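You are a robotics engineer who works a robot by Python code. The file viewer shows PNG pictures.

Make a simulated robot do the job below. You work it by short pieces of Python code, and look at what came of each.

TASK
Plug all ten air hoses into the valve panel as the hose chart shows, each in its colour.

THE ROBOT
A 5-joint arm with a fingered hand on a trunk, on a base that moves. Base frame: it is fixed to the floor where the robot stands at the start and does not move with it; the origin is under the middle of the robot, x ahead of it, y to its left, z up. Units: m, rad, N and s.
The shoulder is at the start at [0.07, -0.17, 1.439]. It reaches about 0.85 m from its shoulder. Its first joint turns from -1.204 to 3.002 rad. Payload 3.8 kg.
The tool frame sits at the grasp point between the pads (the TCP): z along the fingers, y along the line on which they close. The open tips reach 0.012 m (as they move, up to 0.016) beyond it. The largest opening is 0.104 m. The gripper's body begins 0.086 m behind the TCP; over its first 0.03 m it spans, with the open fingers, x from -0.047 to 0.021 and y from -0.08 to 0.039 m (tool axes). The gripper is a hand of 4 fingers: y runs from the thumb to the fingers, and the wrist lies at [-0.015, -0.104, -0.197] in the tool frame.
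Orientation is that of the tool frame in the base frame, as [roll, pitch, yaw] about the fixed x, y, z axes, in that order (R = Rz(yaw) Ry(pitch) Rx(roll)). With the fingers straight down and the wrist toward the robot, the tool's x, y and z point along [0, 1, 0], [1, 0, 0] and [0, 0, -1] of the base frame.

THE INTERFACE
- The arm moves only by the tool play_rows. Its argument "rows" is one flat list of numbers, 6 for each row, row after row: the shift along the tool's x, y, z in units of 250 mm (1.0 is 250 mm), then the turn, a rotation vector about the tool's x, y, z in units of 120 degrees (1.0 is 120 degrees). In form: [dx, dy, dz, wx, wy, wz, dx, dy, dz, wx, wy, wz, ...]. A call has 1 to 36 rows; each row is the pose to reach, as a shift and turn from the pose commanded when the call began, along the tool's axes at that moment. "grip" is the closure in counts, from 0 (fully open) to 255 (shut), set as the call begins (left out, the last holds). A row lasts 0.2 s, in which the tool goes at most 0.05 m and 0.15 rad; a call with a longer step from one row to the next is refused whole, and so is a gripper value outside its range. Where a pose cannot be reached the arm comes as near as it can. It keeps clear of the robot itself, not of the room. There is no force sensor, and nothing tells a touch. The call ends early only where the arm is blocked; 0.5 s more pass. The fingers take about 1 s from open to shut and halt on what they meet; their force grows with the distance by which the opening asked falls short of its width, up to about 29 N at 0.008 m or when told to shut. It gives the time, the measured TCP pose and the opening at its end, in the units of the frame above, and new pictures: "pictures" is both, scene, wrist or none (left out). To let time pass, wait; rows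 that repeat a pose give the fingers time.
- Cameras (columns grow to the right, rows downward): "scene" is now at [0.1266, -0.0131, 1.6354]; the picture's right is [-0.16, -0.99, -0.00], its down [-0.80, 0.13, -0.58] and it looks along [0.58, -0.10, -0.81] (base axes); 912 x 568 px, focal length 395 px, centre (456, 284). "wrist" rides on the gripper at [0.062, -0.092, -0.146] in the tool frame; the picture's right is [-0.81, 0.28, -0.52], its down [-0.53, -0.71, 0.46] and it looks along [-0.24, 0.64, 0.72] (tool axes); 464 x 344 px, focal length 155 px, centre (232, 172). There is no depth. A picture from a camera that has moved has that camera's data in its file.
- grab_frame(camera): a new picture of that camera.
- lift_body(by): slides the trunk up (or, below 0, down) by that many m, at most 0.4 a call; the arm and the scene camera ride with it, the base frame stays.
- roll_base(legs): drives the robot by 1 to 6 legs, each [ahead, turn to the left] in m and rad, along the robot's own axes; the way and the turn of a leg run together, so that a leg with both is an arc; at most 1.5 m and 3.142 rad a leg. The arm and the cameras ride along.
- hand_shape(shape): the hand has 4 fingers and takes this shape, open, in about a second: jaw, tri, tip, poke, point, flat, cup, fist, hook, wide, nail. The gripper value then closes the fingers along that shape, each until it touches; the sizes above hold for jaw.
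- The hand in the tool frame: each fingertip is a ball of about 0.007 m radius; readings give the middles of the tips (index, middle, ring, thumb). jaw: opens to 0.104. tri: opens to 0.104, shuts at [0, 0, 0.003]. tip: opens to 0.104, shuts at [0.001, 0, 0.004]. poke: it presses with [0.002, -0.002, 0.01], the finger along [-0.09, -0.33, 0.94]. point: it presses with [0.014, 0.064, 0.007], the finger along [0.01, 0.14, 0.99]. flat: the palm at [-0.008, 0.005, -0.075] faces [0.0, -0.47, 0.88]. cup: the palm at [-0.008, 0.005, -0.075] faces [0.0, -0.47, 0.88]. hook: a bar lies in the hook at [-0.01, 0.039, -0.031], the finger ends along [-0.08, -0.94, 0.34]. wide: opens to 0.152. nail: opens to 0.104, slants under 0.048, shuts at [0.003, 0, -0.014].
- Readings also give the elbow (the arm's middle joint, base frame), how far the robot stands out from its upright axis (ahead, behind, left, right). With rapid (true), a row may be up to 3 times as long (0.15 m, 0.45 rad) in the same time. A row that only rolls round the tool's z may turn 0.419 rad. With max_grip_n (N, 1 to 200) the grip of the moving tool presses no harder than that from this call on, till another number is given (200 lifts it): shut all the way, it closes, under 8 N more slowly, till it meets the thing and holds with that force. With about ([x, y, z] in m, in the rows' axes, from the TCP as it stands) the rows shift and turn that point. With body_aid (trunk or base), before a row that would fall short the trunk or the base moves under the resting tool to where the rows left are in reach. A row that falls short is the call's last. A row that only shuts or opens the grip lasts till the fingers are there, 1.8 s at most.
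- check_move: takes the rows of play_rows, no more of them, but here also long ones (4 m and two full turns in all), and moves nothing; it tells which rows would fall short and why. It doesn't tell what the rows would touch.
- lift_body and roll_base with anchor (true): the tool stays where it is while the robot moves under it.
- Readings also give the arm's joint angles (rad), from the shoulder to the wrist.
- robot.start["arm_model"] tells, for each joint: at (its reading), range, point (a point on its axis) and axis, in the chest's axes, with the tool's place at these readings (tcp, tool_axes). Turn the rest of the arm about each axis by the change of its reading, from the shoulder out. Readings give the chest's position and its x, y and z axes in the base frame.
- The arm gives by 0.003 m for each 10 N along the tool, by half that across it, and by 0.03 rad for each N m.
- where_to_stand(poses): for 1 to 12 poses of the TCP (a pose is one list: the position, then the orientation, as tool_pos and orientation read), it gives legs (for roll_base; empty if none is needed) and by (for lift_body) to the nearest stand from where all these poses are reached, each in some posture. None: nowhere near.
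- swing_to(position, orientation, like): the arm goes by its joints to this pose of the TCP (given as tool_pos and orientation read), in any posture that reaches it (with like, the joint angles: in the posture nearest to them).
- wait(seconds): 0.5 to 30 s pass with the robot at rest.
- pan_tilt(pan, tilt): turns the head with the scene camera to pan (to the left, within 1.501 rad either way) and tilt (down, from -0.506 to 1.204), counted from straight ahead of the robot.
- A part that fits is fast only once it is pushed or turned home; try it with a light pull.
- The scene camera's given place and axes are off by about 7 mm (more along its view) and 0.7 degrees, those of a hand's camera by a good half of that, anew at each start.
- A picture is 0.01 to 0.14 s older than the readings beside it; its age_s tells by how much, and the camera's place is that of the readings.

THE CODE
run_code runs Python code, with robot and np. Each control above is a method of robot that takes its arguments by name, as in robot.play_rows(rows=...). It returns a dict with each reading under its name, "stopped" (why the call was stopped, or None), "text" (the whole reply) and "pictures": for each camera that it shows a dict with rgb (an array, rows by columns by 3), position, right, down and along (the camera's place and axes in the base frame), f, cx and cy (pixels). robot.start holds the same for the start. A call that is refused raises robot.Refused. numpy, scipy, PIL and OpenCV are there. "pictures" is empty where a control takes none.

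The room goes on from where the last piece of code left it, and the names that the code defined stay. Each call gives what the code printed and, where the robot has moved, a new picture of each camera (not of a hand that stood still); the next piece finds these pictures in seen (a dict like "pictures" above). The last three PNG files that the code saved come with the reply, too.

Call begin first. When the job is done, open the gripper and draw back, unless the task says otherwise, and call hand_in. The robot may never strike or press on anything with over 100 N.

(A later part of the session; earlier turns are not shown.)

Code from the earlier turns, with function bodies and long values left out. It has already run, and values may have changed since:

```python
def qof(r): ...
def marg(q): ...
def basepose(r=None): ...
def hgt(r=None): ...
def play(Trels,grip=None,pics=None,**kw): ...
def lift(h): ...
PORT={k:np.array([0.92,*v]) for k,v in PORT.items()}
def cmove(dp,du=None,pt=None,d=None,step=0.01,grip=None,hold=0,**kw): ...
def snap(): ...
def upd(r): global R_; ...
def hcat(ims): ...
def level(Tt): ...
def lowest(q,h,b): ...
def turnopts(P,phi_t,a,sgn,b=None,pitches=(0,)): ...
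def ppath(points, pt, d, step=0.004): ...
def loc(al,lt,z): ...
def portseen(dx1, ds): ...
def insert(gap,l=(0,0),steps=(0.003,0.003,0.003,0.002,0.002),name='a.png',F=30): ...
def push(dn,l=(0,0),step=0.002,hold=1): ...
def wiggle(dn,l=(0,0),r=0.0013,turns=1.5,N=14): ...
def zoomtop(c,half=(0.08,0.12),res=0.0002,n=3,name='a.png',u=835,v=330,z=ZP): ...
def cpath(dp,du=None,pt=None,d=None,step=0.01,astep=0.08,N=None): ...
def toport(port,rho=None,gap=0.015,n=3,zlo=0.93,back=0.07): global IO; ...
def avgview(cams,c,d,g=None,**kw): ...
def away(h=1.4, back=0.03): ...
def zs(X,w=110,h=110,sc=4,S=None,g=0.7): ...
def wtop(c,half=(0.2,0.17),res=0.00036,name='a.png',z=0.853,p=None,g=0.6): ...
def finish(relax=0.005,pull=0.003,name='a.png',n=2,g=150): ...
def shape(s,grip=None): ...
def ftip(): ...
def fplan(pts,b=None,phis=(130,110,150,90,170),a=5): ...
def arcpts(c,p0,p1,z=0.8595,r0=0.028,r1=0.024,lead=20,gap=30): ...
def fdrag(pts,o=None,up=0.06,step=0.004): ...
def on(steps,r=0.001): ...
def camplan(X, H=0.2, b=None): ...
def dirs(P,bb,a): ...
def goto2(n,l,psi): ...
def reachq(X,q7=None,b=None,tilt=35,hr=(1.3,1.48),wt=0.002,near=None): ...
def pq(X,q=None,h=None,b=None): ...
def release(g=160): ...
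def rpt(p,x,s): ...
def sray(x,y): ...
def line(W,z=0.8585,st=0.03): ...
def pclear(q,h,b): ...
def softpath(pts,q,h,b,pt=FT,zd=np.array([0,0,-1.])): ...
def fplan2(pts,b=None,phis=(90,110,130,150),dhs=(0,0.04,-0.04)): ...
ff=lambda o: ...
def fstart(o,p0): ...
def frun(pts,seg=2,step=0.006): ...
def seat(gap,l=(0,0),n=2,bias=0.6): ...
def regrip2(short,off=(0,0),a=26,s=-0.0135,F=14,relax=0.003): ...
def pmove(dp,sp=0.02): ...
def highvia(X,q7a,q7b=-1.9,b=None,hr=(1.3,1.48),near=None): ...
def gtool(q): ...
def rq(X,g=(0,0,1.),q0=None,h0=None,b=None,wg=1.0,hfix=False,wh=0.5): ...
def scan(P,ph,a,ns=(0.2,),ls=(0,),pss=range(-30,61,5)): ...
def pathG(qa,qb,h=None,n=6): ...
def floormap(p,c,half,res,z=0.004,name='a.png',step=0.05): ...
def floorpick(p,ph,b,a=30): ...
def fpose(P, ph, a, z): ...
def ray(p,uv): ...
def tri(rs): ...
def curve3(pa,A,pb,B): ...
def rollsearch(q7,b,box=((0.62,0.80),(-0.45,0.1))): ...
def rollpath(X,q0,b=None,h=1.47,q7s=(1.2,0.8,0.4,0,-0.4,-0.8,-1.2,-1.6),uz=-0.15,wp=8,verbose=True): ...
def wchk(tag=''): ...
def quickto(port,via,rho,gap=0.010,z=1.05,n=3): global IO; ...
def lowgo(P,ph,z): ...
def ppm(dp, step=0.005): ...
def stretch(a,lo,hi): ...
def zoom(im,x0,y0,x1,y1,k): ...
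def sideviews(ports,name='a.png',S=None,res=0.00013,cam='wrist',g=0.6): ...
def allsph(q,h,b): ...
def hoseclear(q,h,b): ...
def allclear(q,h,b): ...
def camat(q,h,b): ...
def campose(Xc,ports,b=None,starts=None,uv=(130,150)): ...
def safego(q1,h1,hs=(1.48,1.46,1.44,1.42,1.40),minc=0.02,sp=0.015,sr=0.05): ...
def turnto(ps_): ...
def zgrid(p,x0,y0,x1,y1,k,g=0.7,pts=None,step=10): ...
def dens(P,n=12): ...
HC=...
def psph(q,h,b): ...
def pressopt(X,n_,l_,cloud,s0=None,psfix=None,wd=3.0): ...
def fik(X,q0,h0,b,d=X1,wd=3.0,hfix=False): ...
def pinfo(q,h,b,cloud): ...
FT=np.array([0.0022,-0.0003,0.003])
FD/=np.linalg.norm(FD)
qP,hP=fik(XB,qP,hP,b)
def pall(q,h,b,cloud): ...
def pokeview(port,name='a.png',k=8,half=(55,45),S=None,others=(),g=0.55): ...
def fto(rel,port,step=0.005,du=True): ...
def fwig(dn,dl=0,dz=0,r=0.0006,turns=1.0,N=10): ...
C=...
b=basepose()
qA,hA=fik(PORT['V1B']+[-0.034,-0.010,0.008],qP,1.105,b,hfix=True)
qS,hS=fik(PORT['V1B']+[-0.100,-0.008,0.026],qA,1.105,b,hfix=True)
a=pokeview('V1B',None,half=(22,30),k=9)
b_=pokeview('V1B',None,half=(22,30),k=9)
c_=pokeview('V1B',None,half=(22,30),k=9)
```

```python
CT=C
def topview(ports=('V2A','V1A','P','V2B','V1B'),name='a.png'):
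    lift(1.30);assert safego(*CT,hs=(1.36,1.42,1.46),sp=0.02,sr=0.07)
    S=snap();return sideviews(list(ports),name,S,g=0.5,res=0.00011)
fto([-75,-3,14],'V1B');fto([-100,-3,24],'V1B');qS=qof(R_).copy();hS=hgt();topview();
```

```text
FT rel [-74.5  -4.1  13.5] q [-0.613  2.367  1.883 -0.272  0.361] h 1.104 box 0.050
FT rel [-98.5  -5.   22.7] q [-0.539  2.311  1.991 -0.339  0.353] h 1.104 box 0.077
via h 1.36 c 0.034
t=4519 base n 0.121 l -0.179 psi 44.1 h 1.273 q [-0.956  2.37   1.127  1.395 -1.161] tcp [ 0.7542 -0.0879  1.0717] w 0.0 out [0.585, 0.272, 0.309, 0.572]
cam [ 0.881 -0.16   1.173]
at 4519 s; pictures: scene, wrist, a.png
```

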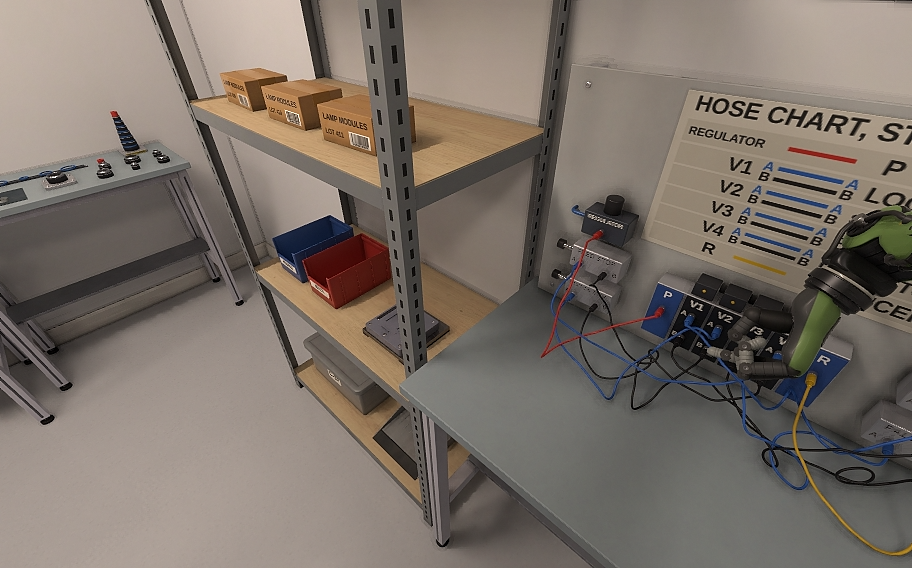

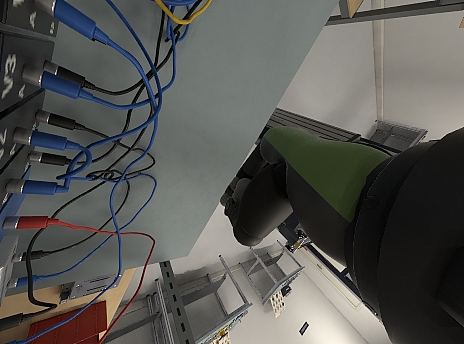

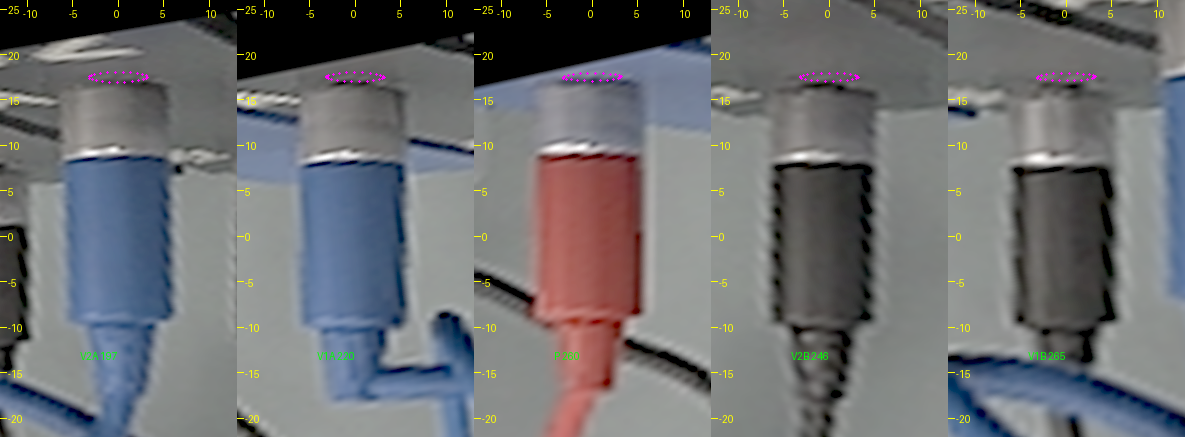

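```python
FD0=FD.copy();FD=np.array([-0.09,-0.53,0.84]);FD/=np.linalg.norm(FD);b=basepose()
for port in ('V1B','V2B','V1A'):
    qA,hA=fik(PORT[port]+[-0.040,0,0],qP,1.10+PORT[port][2]-0.9436,b,hfix=True);pinfo(qA,hA,b,HC)
qA,hA=fik(PORT['V1B']+[-0.040,0,0],qP,1.10,b,hfix=True)
qS,hS=fik(PORT['V1B']+[-0.100,-0.002,0.026],qA,1.10,b,hfix=True);pinfo(qS,hS,b,HC)
```

```text
[-0.7   2.43  1.6   0.15  0.28] h 1.100 tip [ 0.875 -0.032  0.944] dir [1.   0.02 0.08] hose 0.010 (sph 0) box 0.014 m 0.13 s 0.083
[-0.59  2.18  1.61  0.23  0.18] h 1.100 tip [ 0.875 -0.078  0.944] dir [ 1.   -0.01  0.  ] hose -0.006 (sph 0) box 0.014 m 0.38 s 0.082
[-0.7   2.43  1.6   0.14  0.28] h 1.154 tip [ 0.875 -0.032  0.998] dir [1.   0.02 0.08] hose -0.002 (sph 0) box 0.014 m 0.13 s 0.083
[-0.48  2.22  1.85  0.06  0.27] h 1.100 tip [ 0.815 -0.034  0.97 ] dir [ 1.  0. -0.] hose 0.027 (sph 6) box 0.076 m 0.35 s 0.081
at 4519 s; pictures: none, as the robot has not moved
```

```python
qA,hA=fik(PORT['V1B']+[-0.038,0,0],qP,1.075,b,hfix=True);pinfo(qA,hA,b,HC)
qS,hS=fik(PORT['V1B']+[-0.100,-0.002,0.026],qA,1.075,b,hfix=True);pinfo(qS,hS,b,HC)
assert marg(qA)>0.1 and pclear(qA,hA,b)>0.008
assert safego(qS,1.30,hs=(1.36,1.42),sp=0.02,sr=0.07);lift(1.14);lift(hS)
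fto([-76,0,14],'V1B');fto([-57,0,4],'V1B');a=pokeview('V1B',None,half=(30,32),k=10)
fto([-48,0,0.5],'V1B',step=0.003);b_=pokeview('V1B',None,half=(30,32),k=10);hcat([a,b_]).save('a.png')
```

```text
[-0.65  2.42  1.57  0.22  0.33] h 1.075 tip [ 0.877 -0.032  0.944] dir [ 1.   -0.01  0.04] hose 0.008 (sph 7) box 0.012 m 0.14 s 0.074
[-0.4   2.16  1.86  0.09  0.26] h 1.075 tip [ 0.815 -0.034  0.97 ] dir [ 1.  0. -0.] hose 0.024 (sph 6) box 0.076 m 0.41 s 0.069
via h 1.36 c 0.034
t=4528 base n 0.118 l -0.180 psi 44.1 h 1.298 q [-0.398  2.164  1.857  0.086  0.269] tcp [ 0.812  -0.0338  1.1979] w 0.0 out [0.611, 0.272, 0.309, 0.525]
FT rel [-75.2  -0.2  13.1] q [-0.513  2.311  1.726  0.175  0.318] h 1.070 box 0.051
FT rel [-59.6   1.7   4.2] q [-0.586  2.382  1.635  0.227  0.346] h 1.070 box 0.032
finger rel. port [-59.1   2.4   4.6] tip [0.0014, -0.0004, 0.0035]
FT rel [-47.   -3.2  -0. ] q [-0.625  2.402  1.58   0.26   0.344] h 1.070 box 0.021
finger rel. port [-47.8  -2.4  -0.7] tip [0.0022, 0.001, 0.0029]
at 4536 s; pictures: scene, wrist, a.png
```

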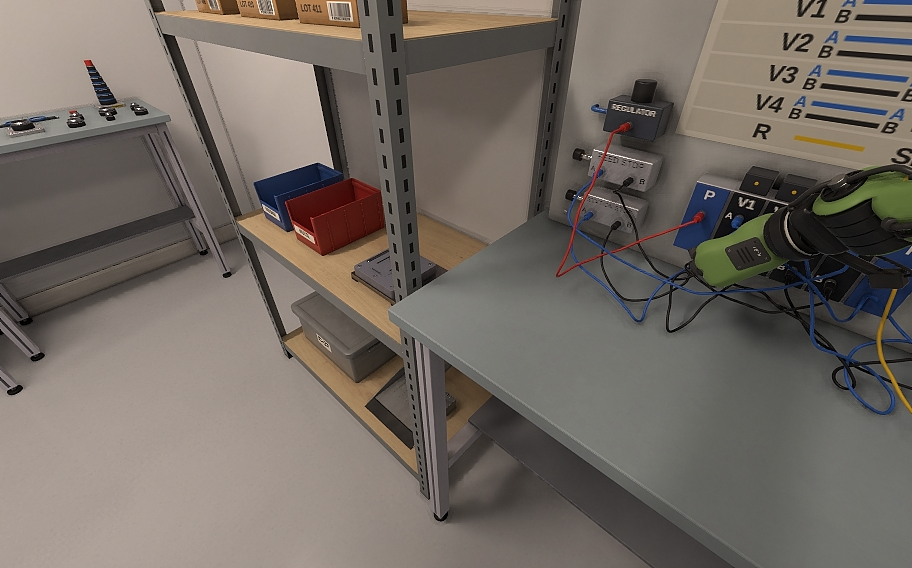

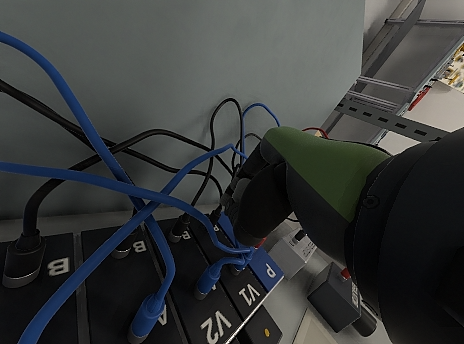

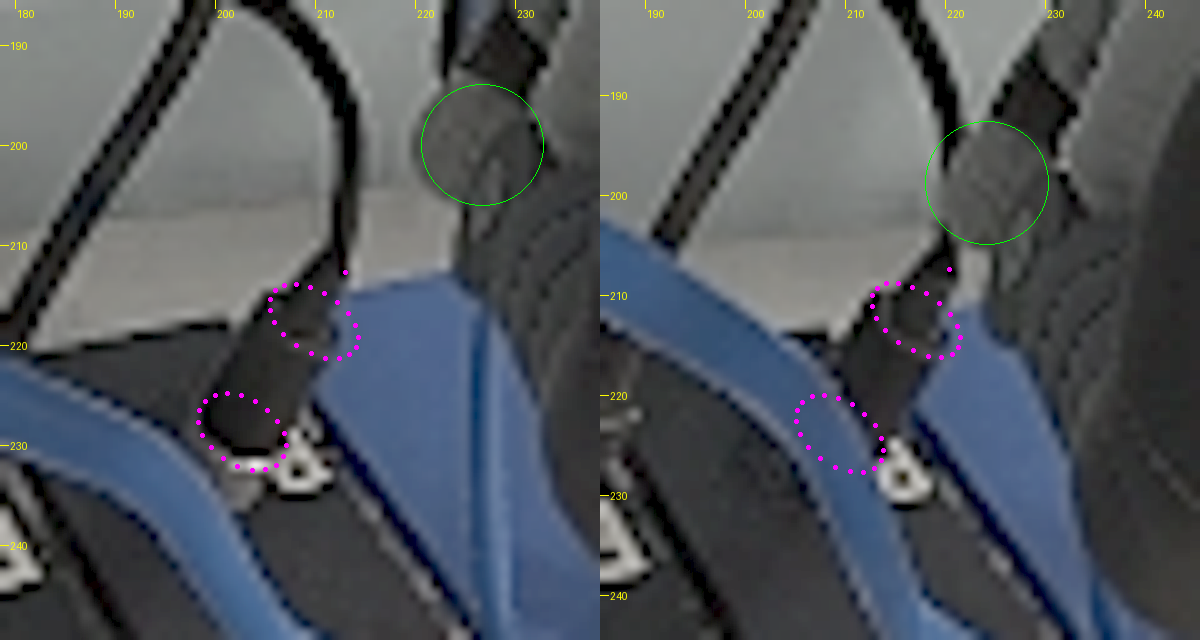

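```python
ims=[]
for dn,dl,dz in ((4,2.3,-0.8),(3,0,0),(2.5,0,0)):
    fwig(dn,dl,dz,r=0.0004);ims.append(pokeview('V1B',None,half=(22,28),k=9))
    if np.linalg.norm(np.array(R_['fingertips'][0])-FT)>0.003: print('finger flexes');break
hcat(ims).save('a.png')
```

```text
press 4.0 moved [ 3.2  3.9 -2.1] tip [0.0043, -0.0063, 0.0004] None
finger rel. port [-43.   -5.1   1.5] tip [0.0043, -0.0063, 0.0004]
finger flexes
at 4539 s; pictures: scene, wrist, a.png
```

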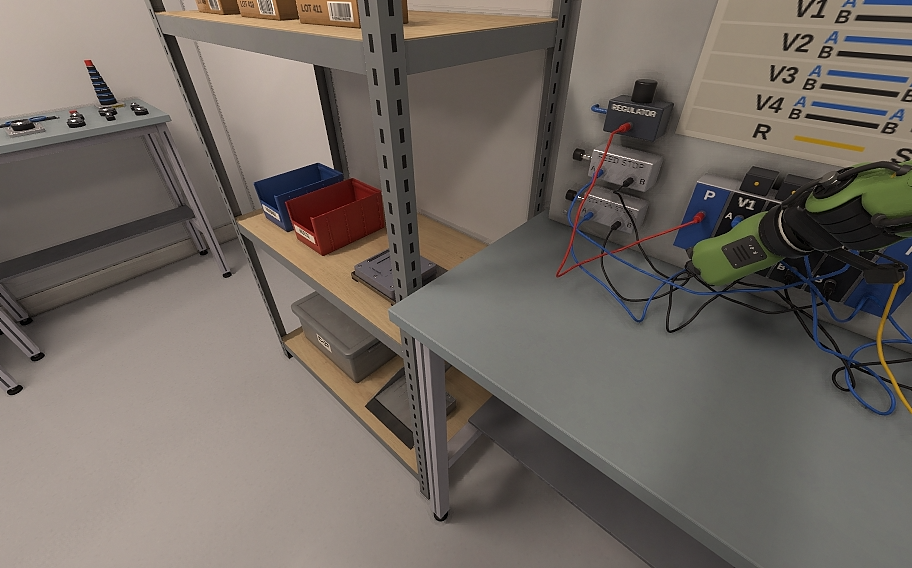

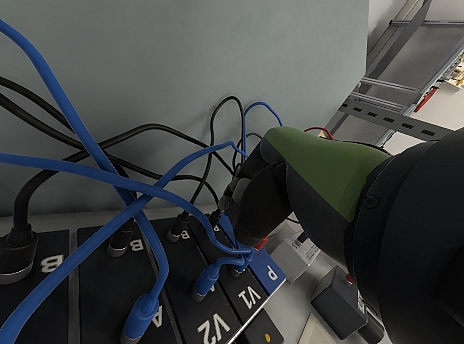

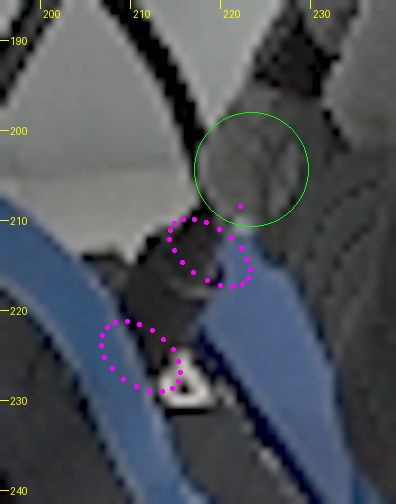

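```python
cmove([-0.006,-0.001,0.0005],None,FT,FD,step=0.002,hold=1);cmove([-0.010,0,0.003],None,FT,FD,step=0.003,hold=1)
a=pokeview('V1B',None,half=(30,32),k=10)
play([np.eye(4)]*3,grip=0);print(R_['fingertips'])
b_=pokeview('V1B',None,half=(30,32),k=10);hcat([a,b_]).save('a.png')
```

```text
finger rel. port [-59.   -0.9   2.1] tip [0.0027, -0.0003, 0.0028]
[[0.0027, -0.0003, 0.0028], [-0.009, -0.0041, -0.047], [-0.0248, -0.0064, -0.0553], [0.0064, -0.0034, -0.0412]]
finger rel. port [-59.   -0.8   2.2] tip [0.0027, -0.0003, 0.0028]
at 4547 s; pictures: scene, wrist, a.png
```

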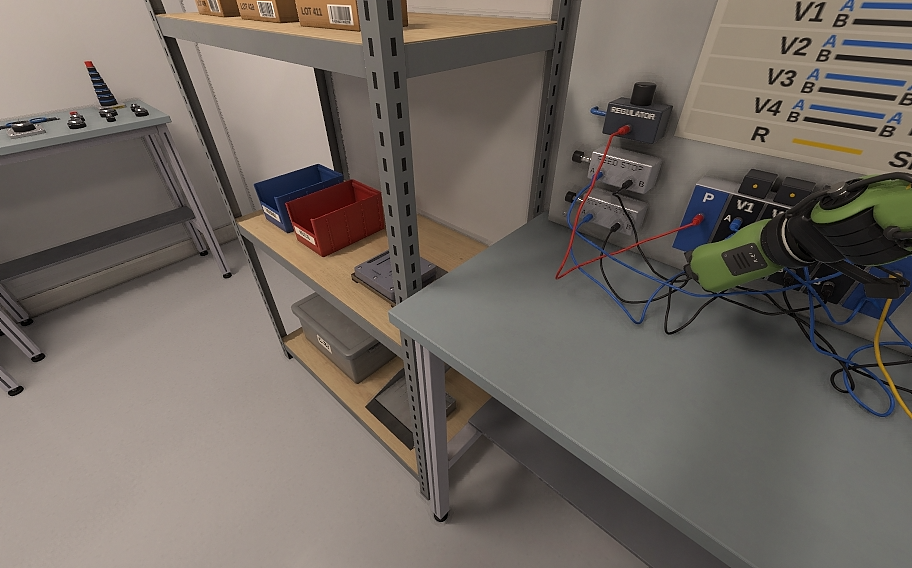

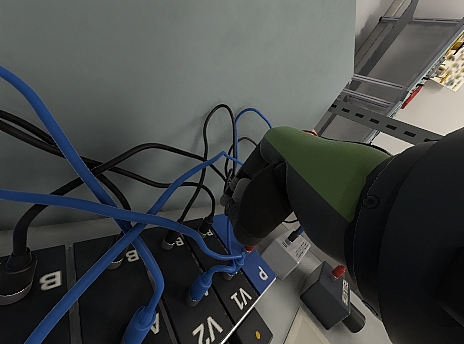

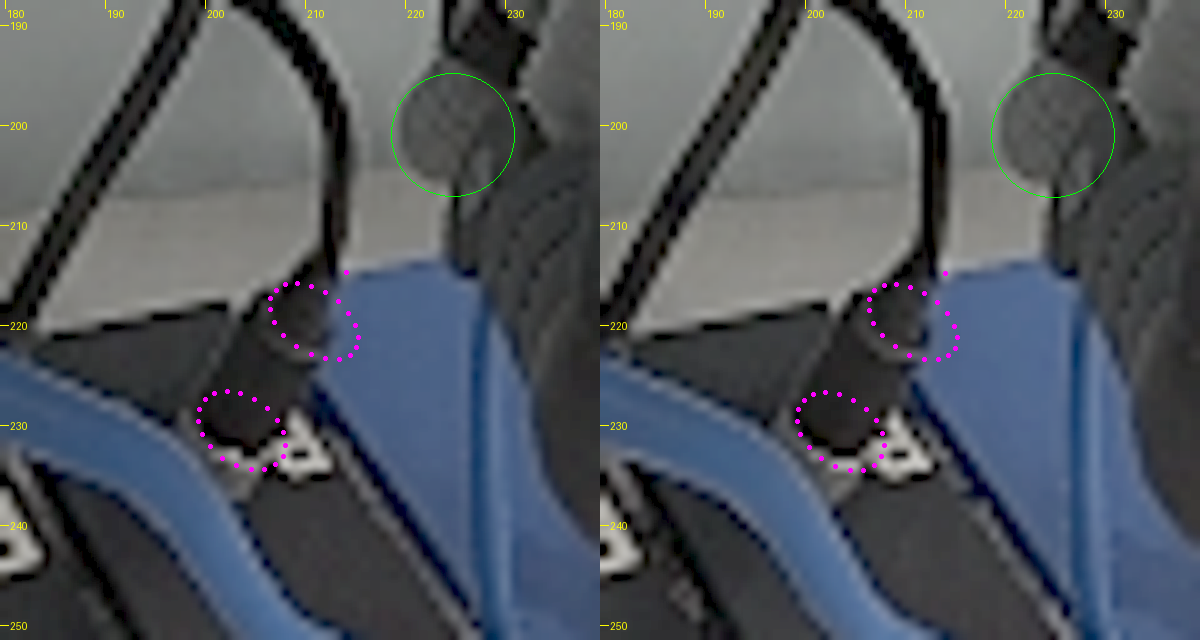

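```python
FT=np.array([0.0024,-0.0002,0.003])
fto([-49,-1.2,-0.5],'V1B',step=0.003);ims=[pokeview('V1B',None,half=(18,28),k=8)]
for dn,dl,dz in ((4,0,0),(3,0,0),(2.5,0,0)):
    fwig(dn,dl,dz,r=0.0004);ims.append(pokeview('V1B',None,half=(18,28),k=8))
    if np.linalg.norm(np.array(R_['fingertips'][0])-FT)>0.003: print('finger flexes');break
hcat(ims).save('a.png')
```

```text
FT rel [-49.   -2.   -0.5] q [-0.628  2.403  1.59   0.246  0.34 ] h 1.076 box 0.022
finger rel. port [-49.4  -0.7  -0.7] tip [0.0017, 0.0009, 0.0031]
press 4.0 moved [2.6 2.2 1.5] tip [0.002, -0.0004, 0.0035] None
finger rel. port [-45.9   0.5   1.2] tip [0.002, -0.0004, 0.0035]
press 3.0 moved [ 4.1 -0.5 -1.2] tip [0.0028, 0.0009, 0.0027] None
finger rel. port [-43.2  -0.   -1. ] tip [0.0028, 0.0009, 0.0027]
press 2.5 moved [ 1.2 -0.8 -1.5] tip [0.0028, 0.0009, 0.0027] None
finger rel. port [-42.   -0.8  -2.5] tip [0.0028, 0.0009, 0.0027]
at 4556 s; pictures: scene, wrist, a.png
```

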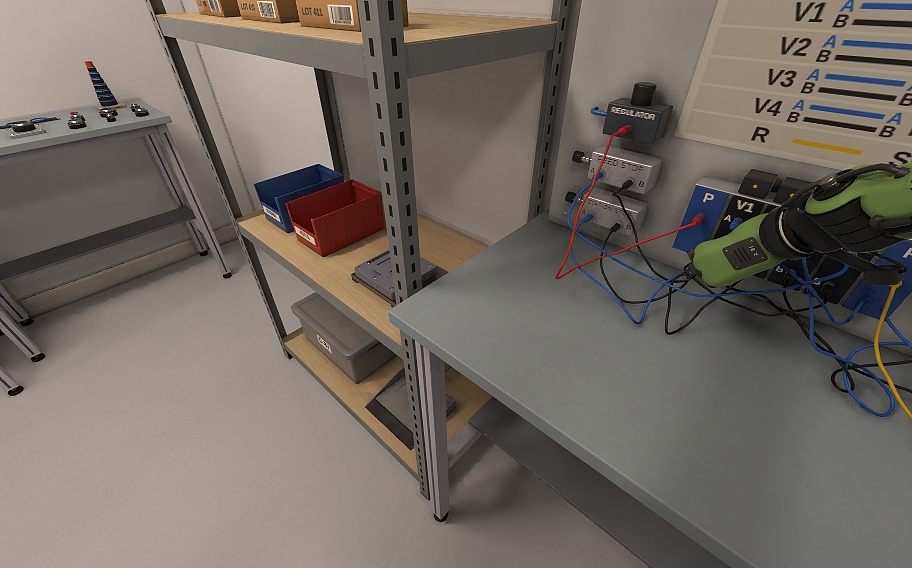

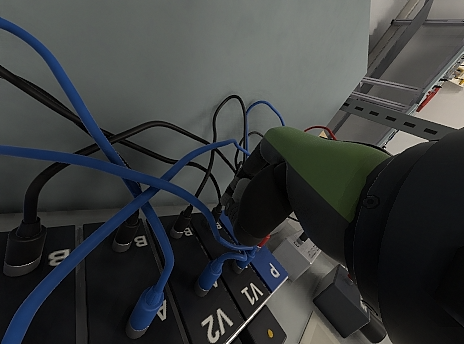

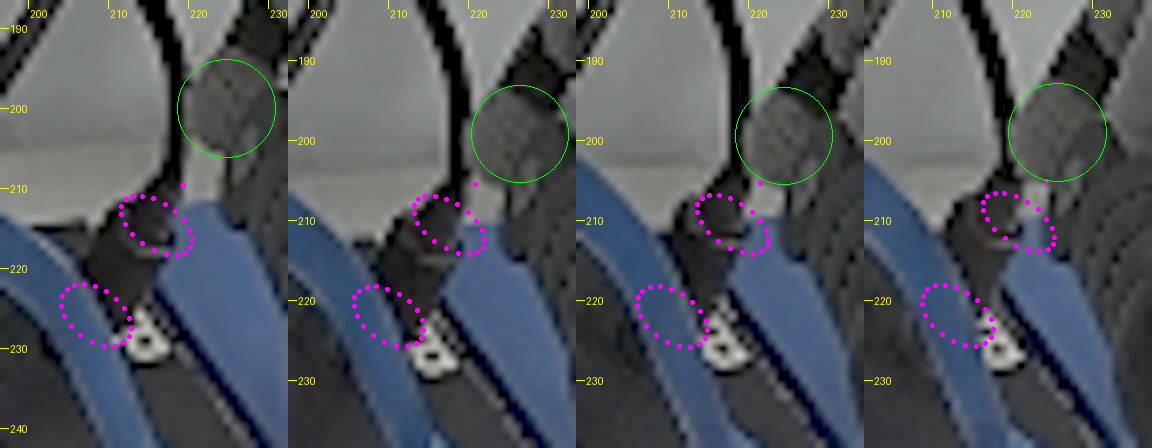

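```python
ims=[]
for dn,dl,dz in ((2.0,-2.0,-1.2),(2.5,0,0),(2.5,0.7,0.5)):
    fwig(dn,dl,dz,r=0.0004);ims.append(pokeview('V1B',None,half=(22,28),k=9))
    if np.linalg.norm(np.array(R_['fingertips'][0])-FT)>0.003: print('finger flexes');break
hcat(ims).save('a.png')
```

```text
press 2.0 moved [ 0.3  0.4 -2.5] tip [0.0029, -0.0064, -0.0003] None
finger rel. port [-40.3  -5.5   0.9] tip [0.0029, -0.0064, -0.0003]
finger flexes
at 4558 s; pictures: scene, wrist, a.png
```

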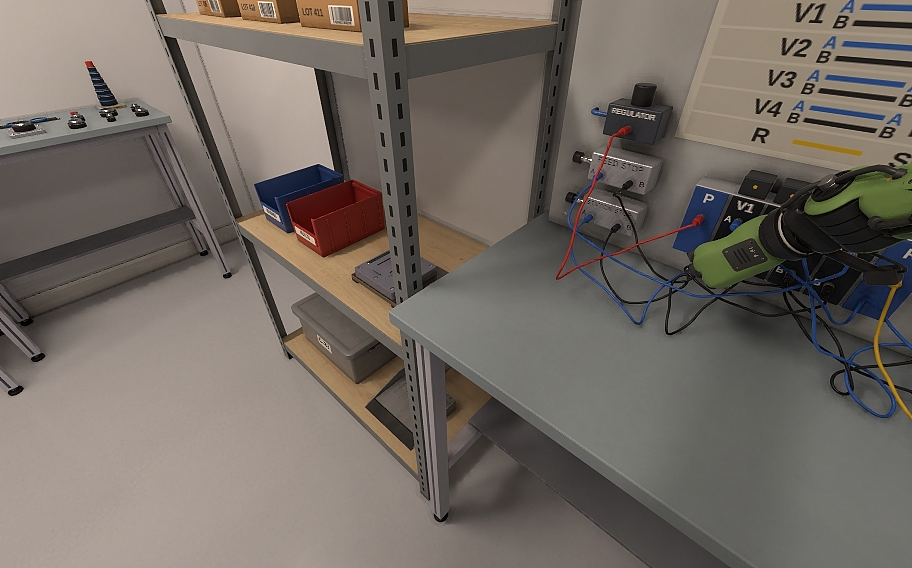

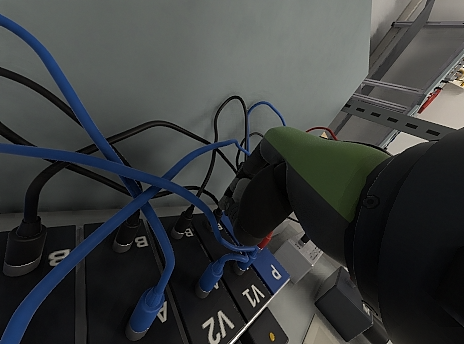

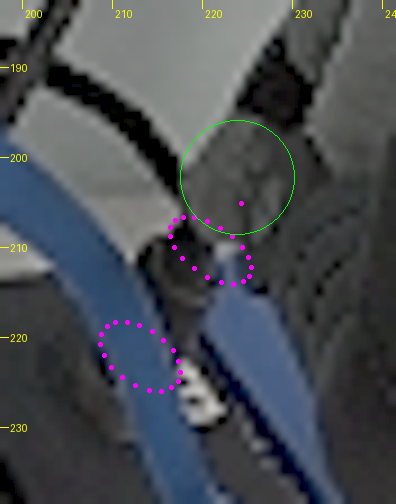

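```python
ims=[]
for dn,dl,dz in ((1.5,3.0,-0.5),(2.0,2.0,-0.5),(2.0,0,0)):
    fwig(dn,dl,dz,r=0.0003);ims.append(pokeview('V1B',None,half=(22,28),k=9))
hcat(ims).save('a.png')
```

```text
press 1.5 moved [1.1 1.5 1. ] tip [0.0033, -0.0036, -0.0001] None
finger rel. port [-40.6  -2.7  -0.1] tip [0.0033, -0.0036, -0.0001]
press 2.0 moved [ 1.3  2.7 -2. ] tip [0.0038, -0.0079, 0.0006] None
finger rel. port [-36.4  -2.5   0. ] tip [0.0038, -0.0079, 0.0006]
press 2.0 moved [-1.1  2.2 -0.1] tip [0.004, -0.0072, 0.0002] None
finger rel. port [-38.2  -0.2  -0.4] tip [0.004, -0.0072, 0.0002]
at 4566 s; pictures: scene, wrist, a.png
```

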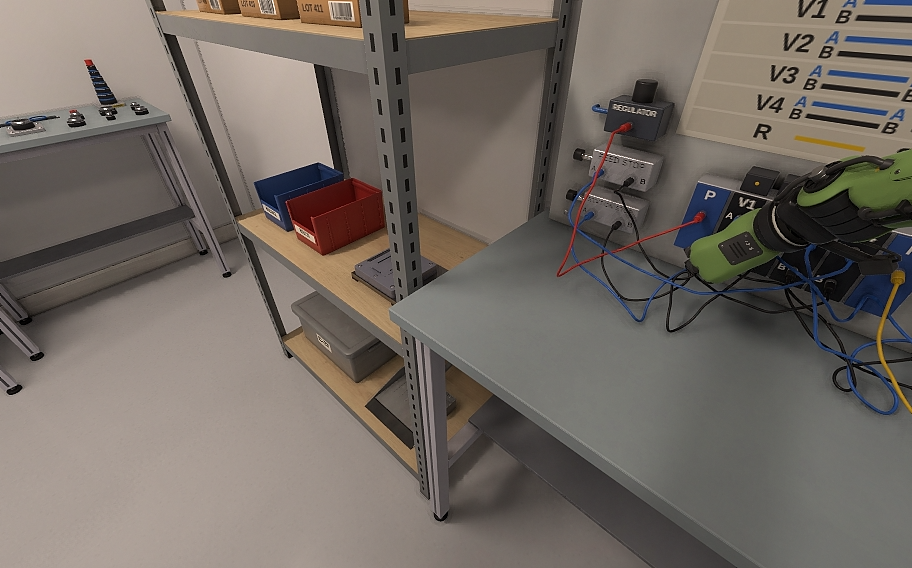

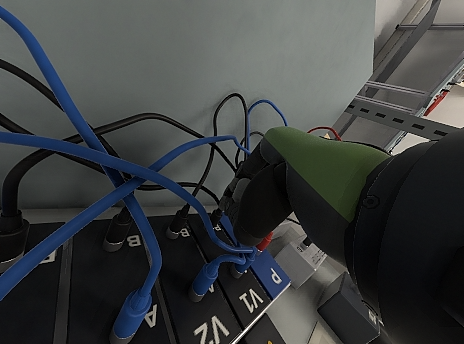

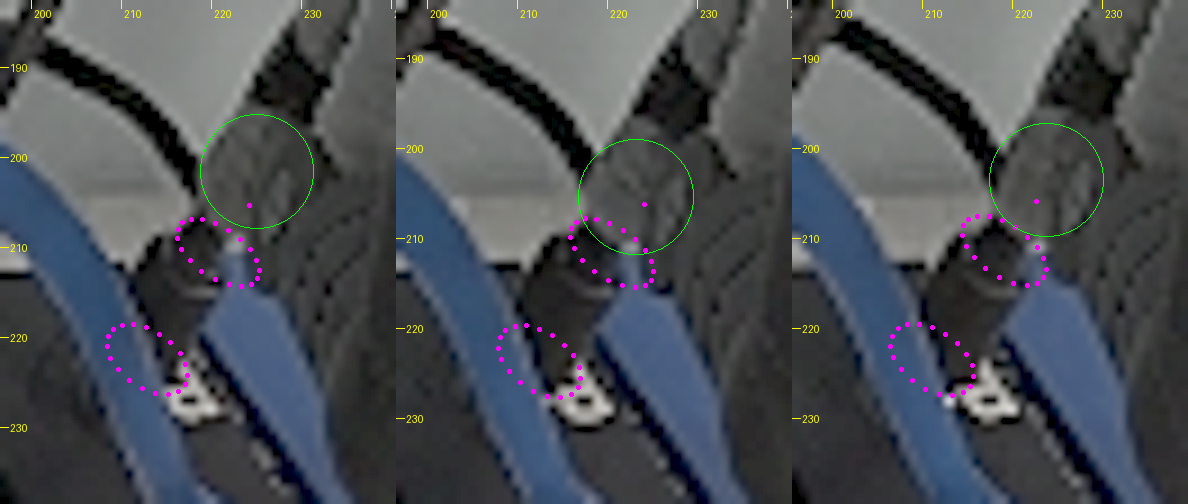

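```python
fwig(0.5,1.5,0.3,r=0.0003);a=pokeview('V1B',None,half=(22,28),k=9)
cmove([-0.009,0,0],None,FT,FD,step=0.002,hold=1);cmove([-0.010,-0.002,0.004],None,FT,FD,step=0.003,hold=1)
b_=pokeview('V1B',None,half=(22,28),k=9);hcat([a,b_]).save('b.png')
fto([-76,0,14],'V1B');fto([-100,-2,26],'V1B');topview();
```

```text
press 0.5 moved [0.5 0.3 0.2] tip [0.0038, -0.0086, -0.0014] None
finger rel. port [-38.2  -0.9   1.6] tip [0.0038, -0.0086, -0.0014]
finger rel. port [-48.4   2.1   2. ] tip [0.002, -0.0008, 0.0038]
FT rel [-76.8  -1.1  11.8] q [-0.518  2.306  1.731  0.169  0.312] h 1.075 box 0.053
FT rel [-100.3   -0.8   27.7] q [-0.393  2.169  1.855  0.084  0.271] h 1.071 box 0.076
via h 1.36 c 0.034
t=4585 base n 0.119 l -0.179 psi 44.1 h 1.272 q [-0.956  2.375  1.126  1.4   -1.159] tcp [ 0.7535 -0.0851  1.0733] w 0.0 out [0.586, 0.272, 0.309, 0.57]
cam [ 0.884 -0.158  1.174]
at 4585 s; pictures: scene, wrist, b.png, a.png
```

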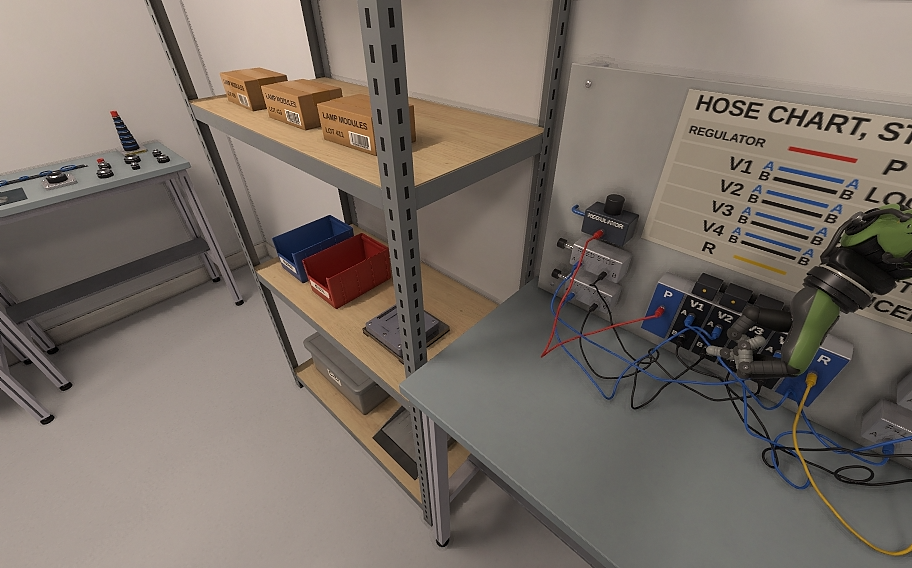

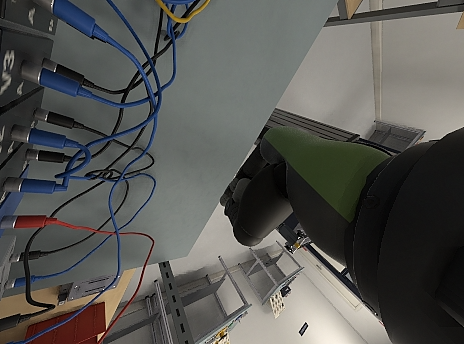

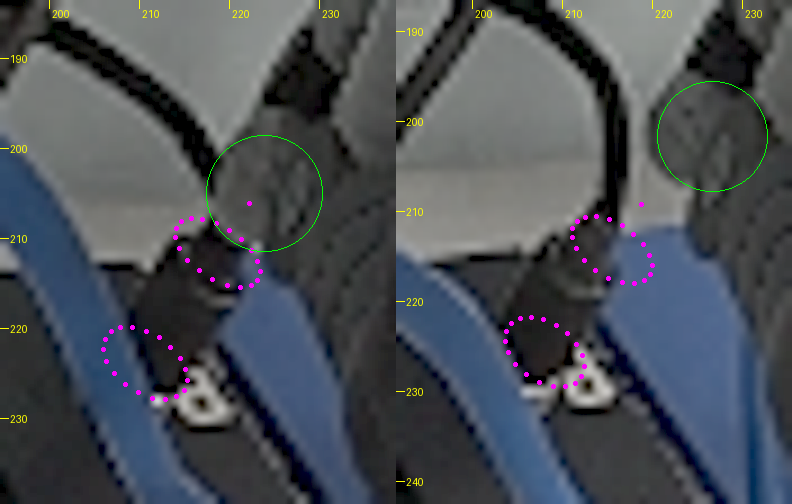

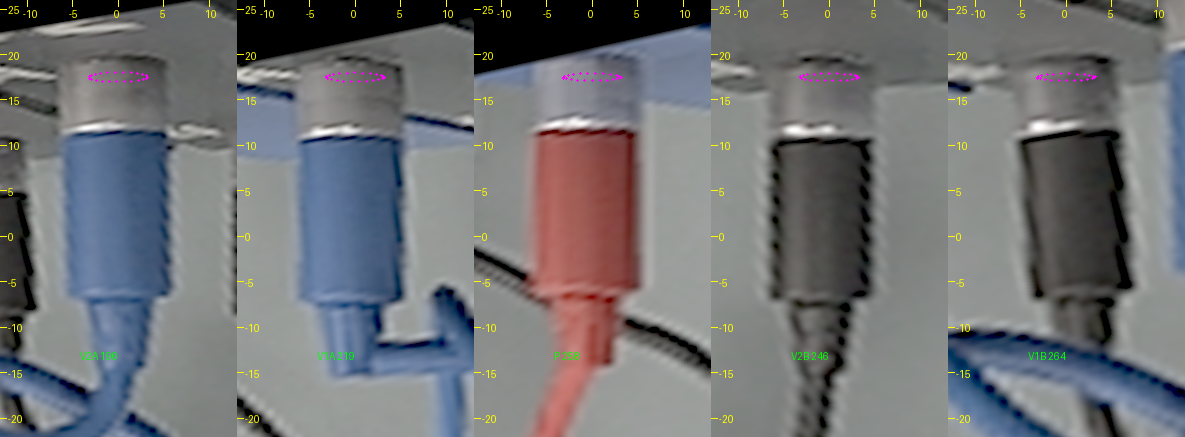

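```python
FD=np.array([-0.09,-0.38,0.92]);FD/=np.linalg.norm(FD);b=basepose()
qA,hA=fik(PORT['V2B']+[-0.038,0,0],qP,1.10,b,hfix=True);pinfo(qA,hA,b,HC)
qS,hS=fik(PORT['V2B']+[-0.095,0,0.028],qA,1.10,b,hfix=True);pinfo(qS,hS,b,HC)
play([np.eye(4)],grip=0,max_grip_n=4)
assert safego(qS,1.30,hs=(1.36,1.42),sp=0.02,sr=0.07);lift(1.16);lift(hS);a=pokeview('V2B',None,half=(50,45),k=6)
fto([-75,0,15],'V2B');fto([-57,0,5],'V2B');b_=pokeview('V2B',None,half=(50,45),k=6);hcat([a,b_]).save('a.png')
```

```text
[-0.59  2.19  1.73 -0.05  0.2 ] h 1.100 tip [ 0.877 -0.078  0.944] dir [ 1. -0. -0.] hose -0.007 (sph 0) box 0.012 m 0.38 s 0.099
[-0.22  1.57  1.67  0.5  -0.01] h 1.100 tip [ 0.82  -0.078  0.972] dir [ 0.94  0.32 -0.1 ] hose 0.006 (sph 0) box 0.067 m 0.84 s 0.058
via h 1.36 c 0.034
t=4594 base n 0.119 l -0.180 psi 44.1 h 1.303 q [-0.22   1.564  1.676  0.496 -0.021] tcp [ 0.8159 -0.0793  1.1735] w 0.0 out [0.582, 0.272, 0.309, 0.576]
finger rel. port [-96.2   2.2  27.3] tip [0.0025, 0.0004, 0.0034]
Traceback (most recent call last):
  File "code558", line 2, in fto
    T=tool();dp=PORT[port]+np.array(rel)*1e-3-gpt(FT);cmove(dp,(X1-T[:3,:3]@FD) if du else None,FT,FD,step=step,hold=1)
                                                      ~~~~~^^^^^^^^^^^^^^^^^^^^^^^^^^^^^^^^^^^^^^^^^^^^^^^^^^^^^^^^^^^^
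  File "code24", line 17, in cmove
    rel,qs=cpath(dp,du,pt,d,step);return play(rel+[rel[-1]]*hold,grip=grip,**kw)
           ~~~~~^^^^^^^^^^^^^^^^^
  File "code114", line 3, in cpath
    rel,qs=_cpath0(dp,du,pt,d,step,astep,N)
           ~~~~~~~^^^^^^^^^^^^^^^^^^^^^^^^^
  File "code24", line 13, in cpath
    assert e<1e-4 and marg(q)>0.026,('ik',e,q)
           ^^^^^^^^^^^^^^^^^^^^^^^^
AssertionError: ('ik', np.float64(0.014191872015554857), array([-0.2459,  1.6096,  1.7301,  0.3741, -0.0369]))
at 4598 s; pictures: scene, wrist
```

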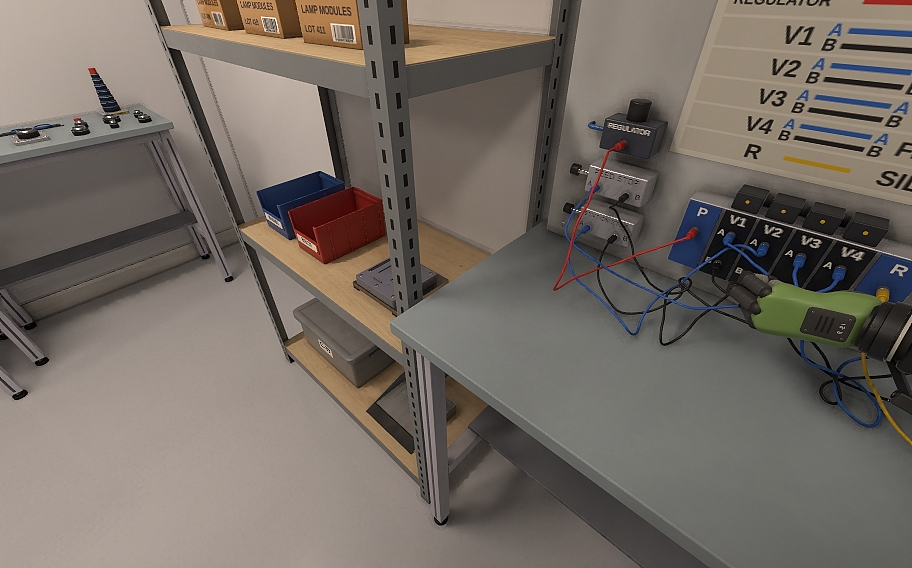

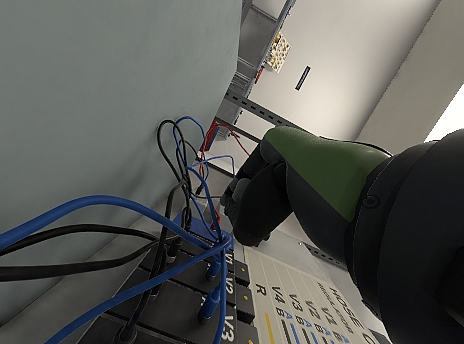

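```python
lift(1.24);b=basepose()
for h_ in (1.10,1.12,1.14):
    qA,hA=fik(PORT['V2B']+[-0.038,0,0],qP,h_,b,hfix=True);pinfo(qA,hA,b,HC);q=qA
    for back,up in ((0.055,0.004),(0.072,0.012),(0.085,0.016)):
        q,h=fik(PORT['V2B']+[-back,0,up],q,h_,b,hfix=True);pinfo(q,h,b,HC)
```

```text
[-0.59  2.19  1.73 -0.06  0.2 ] h 1.100 tip [ 0.877 -0.078  0.944] dir [ 1. -0. -0.] hose -0.007 (sph 0) box 0.012 m 0.38 s 0.099
[-0.52  2.1   1.81 -0.1   0.15] h 1.100 tip [ 0.86  -0.078  0.948] dir [ 1.  0. -0.] hose -0.003 (sph 0) box 0.029 m 0.47 s 0.096
[-0.42  1.95  1.89 -0.14  0.08] h 1.100 tip [ 0.843 -0.078  0.956] dir [ 1. -0. -0.] hose -0.001 (sph 1) box 0.047 m 0.62 s 0.080
[-0.31  1.72  1.96 -0.19 -0.02] h 1.100 tip [ 0.83  -0.078  0.96 ] dir [ 1.   -0.02  0.01] hose -0.001 (sph 1) box 0.061 m 0.55 s 0.057
[-0.66  2.24  1.72 -0.08  0.21] h 1.120 tip [ 0.877 -0.078  0.944] dir [ 1. -0. -0.] hose -0.007 (sph 0) box 0.012 m 0.33 s 0.103
[-0.59  2.16  1.8  -0.13  0.17] h 1.120 tip [ 0.86  -0.078  0.948] dir [ 1.  0. -0.] hose -0.003 (sph 0) box 0.029 m 0.40 s 0.102
[-0.51  2.05  1.88 -0.17  0.11] h 1.120 tip [ 0.843 -0.078  0.956] dir [ 1. -0. -0.] hose -0.001 (sph 1) box 0.047 m 0.52 s 0.091
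[-0.44  1.92  1.94 -0.2   0.05] h 1.120 tip [ 0.83  -0.078  0.96 ] dir [ 1. -0.  0.] hose -0.001 (sph 1) box 0.061 m 0.57 s 0.078
[-0.72  2.28  1.71 -0.1   0.22] h 1.140 tip [ 0.877 -0.078  0.944] dir [ 1. -0. -0.] hose -0.009 (sph 7) box 0.012 m 0.28 s 0.105
[-0.67  2.22  1.79 -0.15  0.18] h 1.140 tip [ 0.86  -0.078  0.948] dir [ 1.  0. -0.] hose -0.003 (sph 0) box 0.029 m 0.35 s 0.104
[-0.59  2.13  1.87 -0.19  0.14] h 1.140 tip [ 0.843 -0.078  0.956] dir [ 1. -0. -0.] hose -0.002 (sph 1) box 0.047 m 0.44 s 0.097
[-0.54  2.05  1.93 -0.23  0.1 ] h 1.140 tip [ 0.83  -0.078  0.96 ] dir [ 1. -0. -0.] hose -0.001 (sph 1) box 0.061 m 0.52 s 0.089
at 4600 s; pictures: scene, wrist
```

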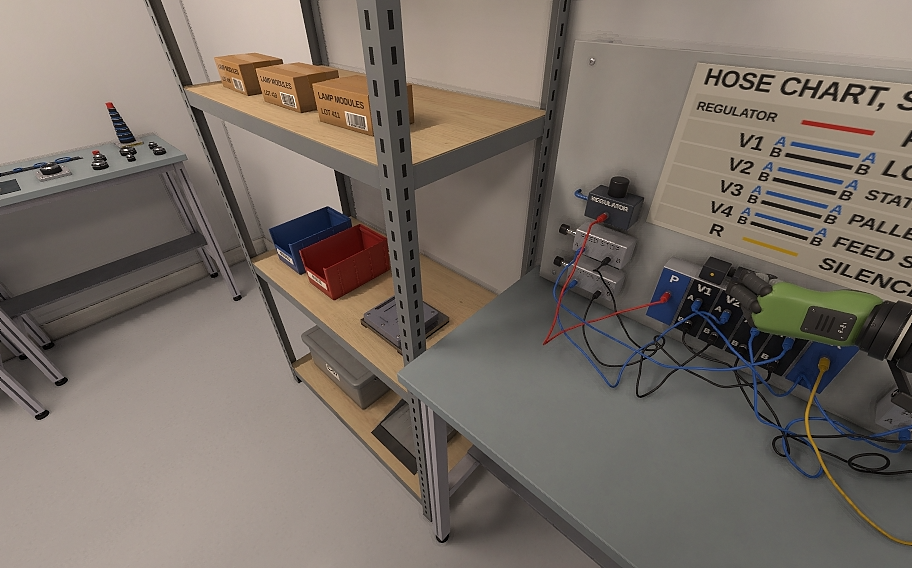

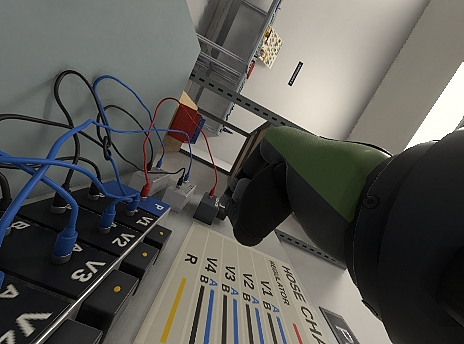

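```python
qS,hS=fik(PORT['V2B']+[-0.092,0,0.02],q,1.14,b,hfix=True);pinfo(qS,hS,b,HC)
assert safego(qS,1.30,hs=(1.32,1.36),sp=0.015,sr=0.05);lift(1.19);lift(hS);a=pokeview('V2B',None,half=(50,45),k=6)
fto([-73,0,12],'V2B');fto([-57,0,5],'V2B');b_=pokeview('V2B',None,half=(50,45),k=6);hcat([a,b_]).save('a.png')
```

```text
[-0.5   1.98  1.96 -0.24  0.06] h 1.140 tip [ 0.823 -0.078  0.964] dir [ 1. -0.  0.] hose 0.002 (sph 0) box 0.069 m 0.55 s 0.082
via h 1.32 c 0.051
t=4605 base n 0.119 l -0.178 psi 44.1 h 1.302 q [-0.494  1.977  1.963 -0.243  0.065] tcp [ 0.8199 -0.0766  1.1296] w 0.0 out [0.587, 0.272, 0.309, 0.556]
finger rel. port [-93.2   2.4  20.7] tip [0.0025, 0.0004, 0.0034]
FT rel [-73.   -0.7  11.9] q [-0.581  2.11   1.873 -0.187  0.122] h 1.139 box 0.048
FT rel [-54.7  -0.2   5.2] q [-0.661  2.211  1.792 -0.15   0.18 ] h 1.140 box 0.030
finger rel. port [-54.6   0.2   4.6] tip [0.0025, 0.0004, 0.0034]
at 4611 s; pictures: scene, wrist, a.png
```

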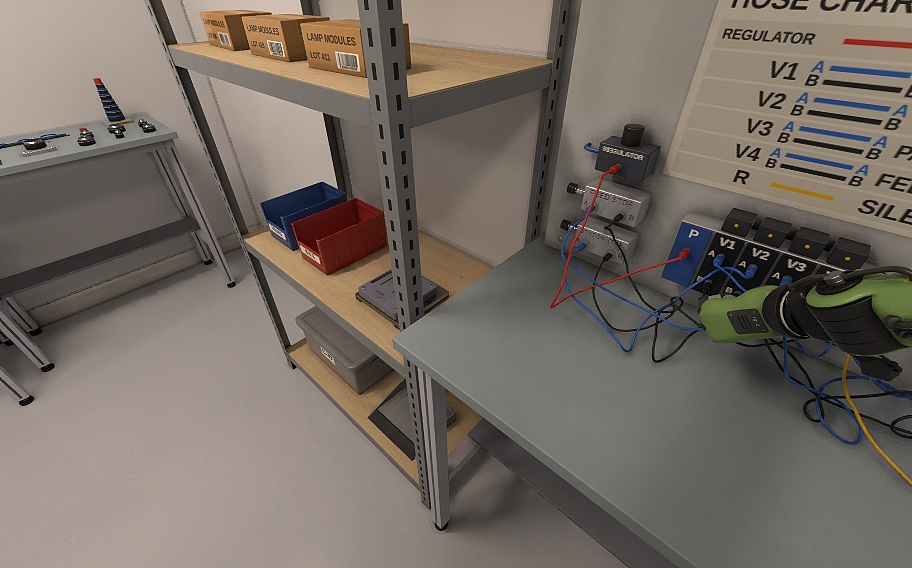

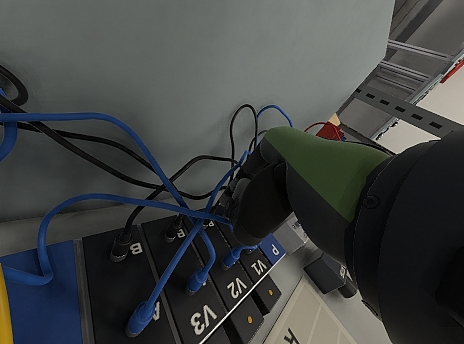

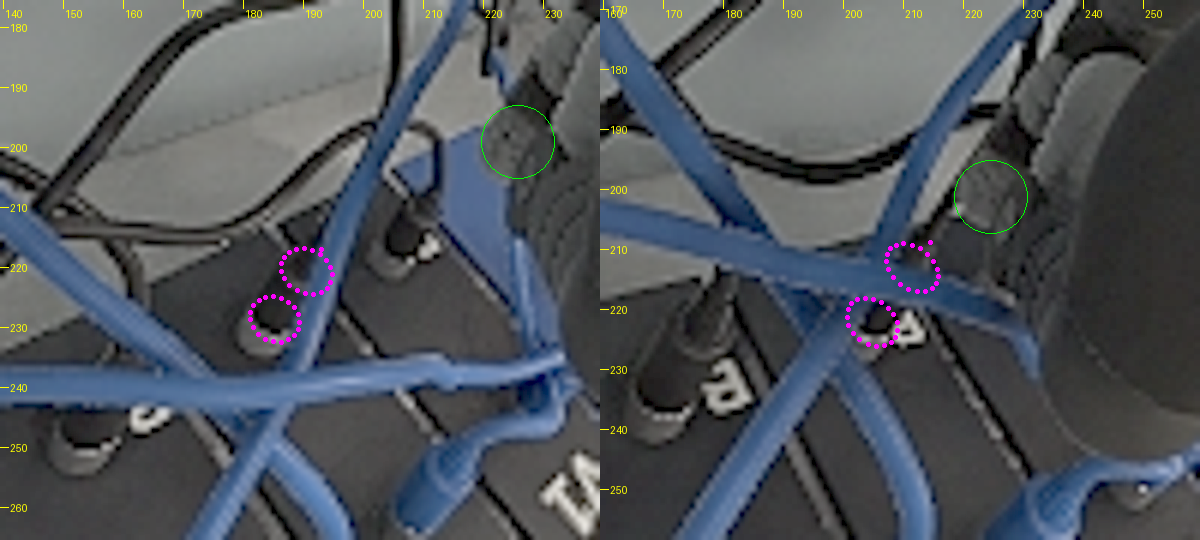

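```python
fto([-48,0,0.0],'V2B',step=0.003);ims=[pokeview('V2B',None,half=(22,28),k=9)]
for dn,dl,dz in ((4,0,0),(2.5,0,0)):
    fwig(dn,dl,dz,r=0.0003);ims.append(pokeview('V2B',None,half=(22,28),k=9))
    if np.linalg.norm(np.array(R_['fingertips'][0])-FT)>0.003: print('finger flexes');break
hcat(ims).save('a.png')
```

```text
FT rel [-48.7  -0.8  -0.9] q [-0.688  2.241  1.758 -0.131  0.187] h 1.138 box 0.022
finger rel. port [-48.7  -0.8   0. ] tip [0.0018, -0.0008, 0.0027]
press 4.0 moved [2.9 0.3 1.7] tip [0.0029, -0.0014, 0.0018] None
finger rel. port [-46.5  -1.9   1.7] tip [0.0029, -0.0014, 0.0018]
press 2.5 moved [ 1.4  0.3 -1.6] tip [0.0024, -0.0023, 0.0024] None
finger rel. port [-44.2  -1.7   0.9] tip [0.0024, -0.0023, 0.0024]
at 4617 s; pictures: scene, wrist, a.png
```

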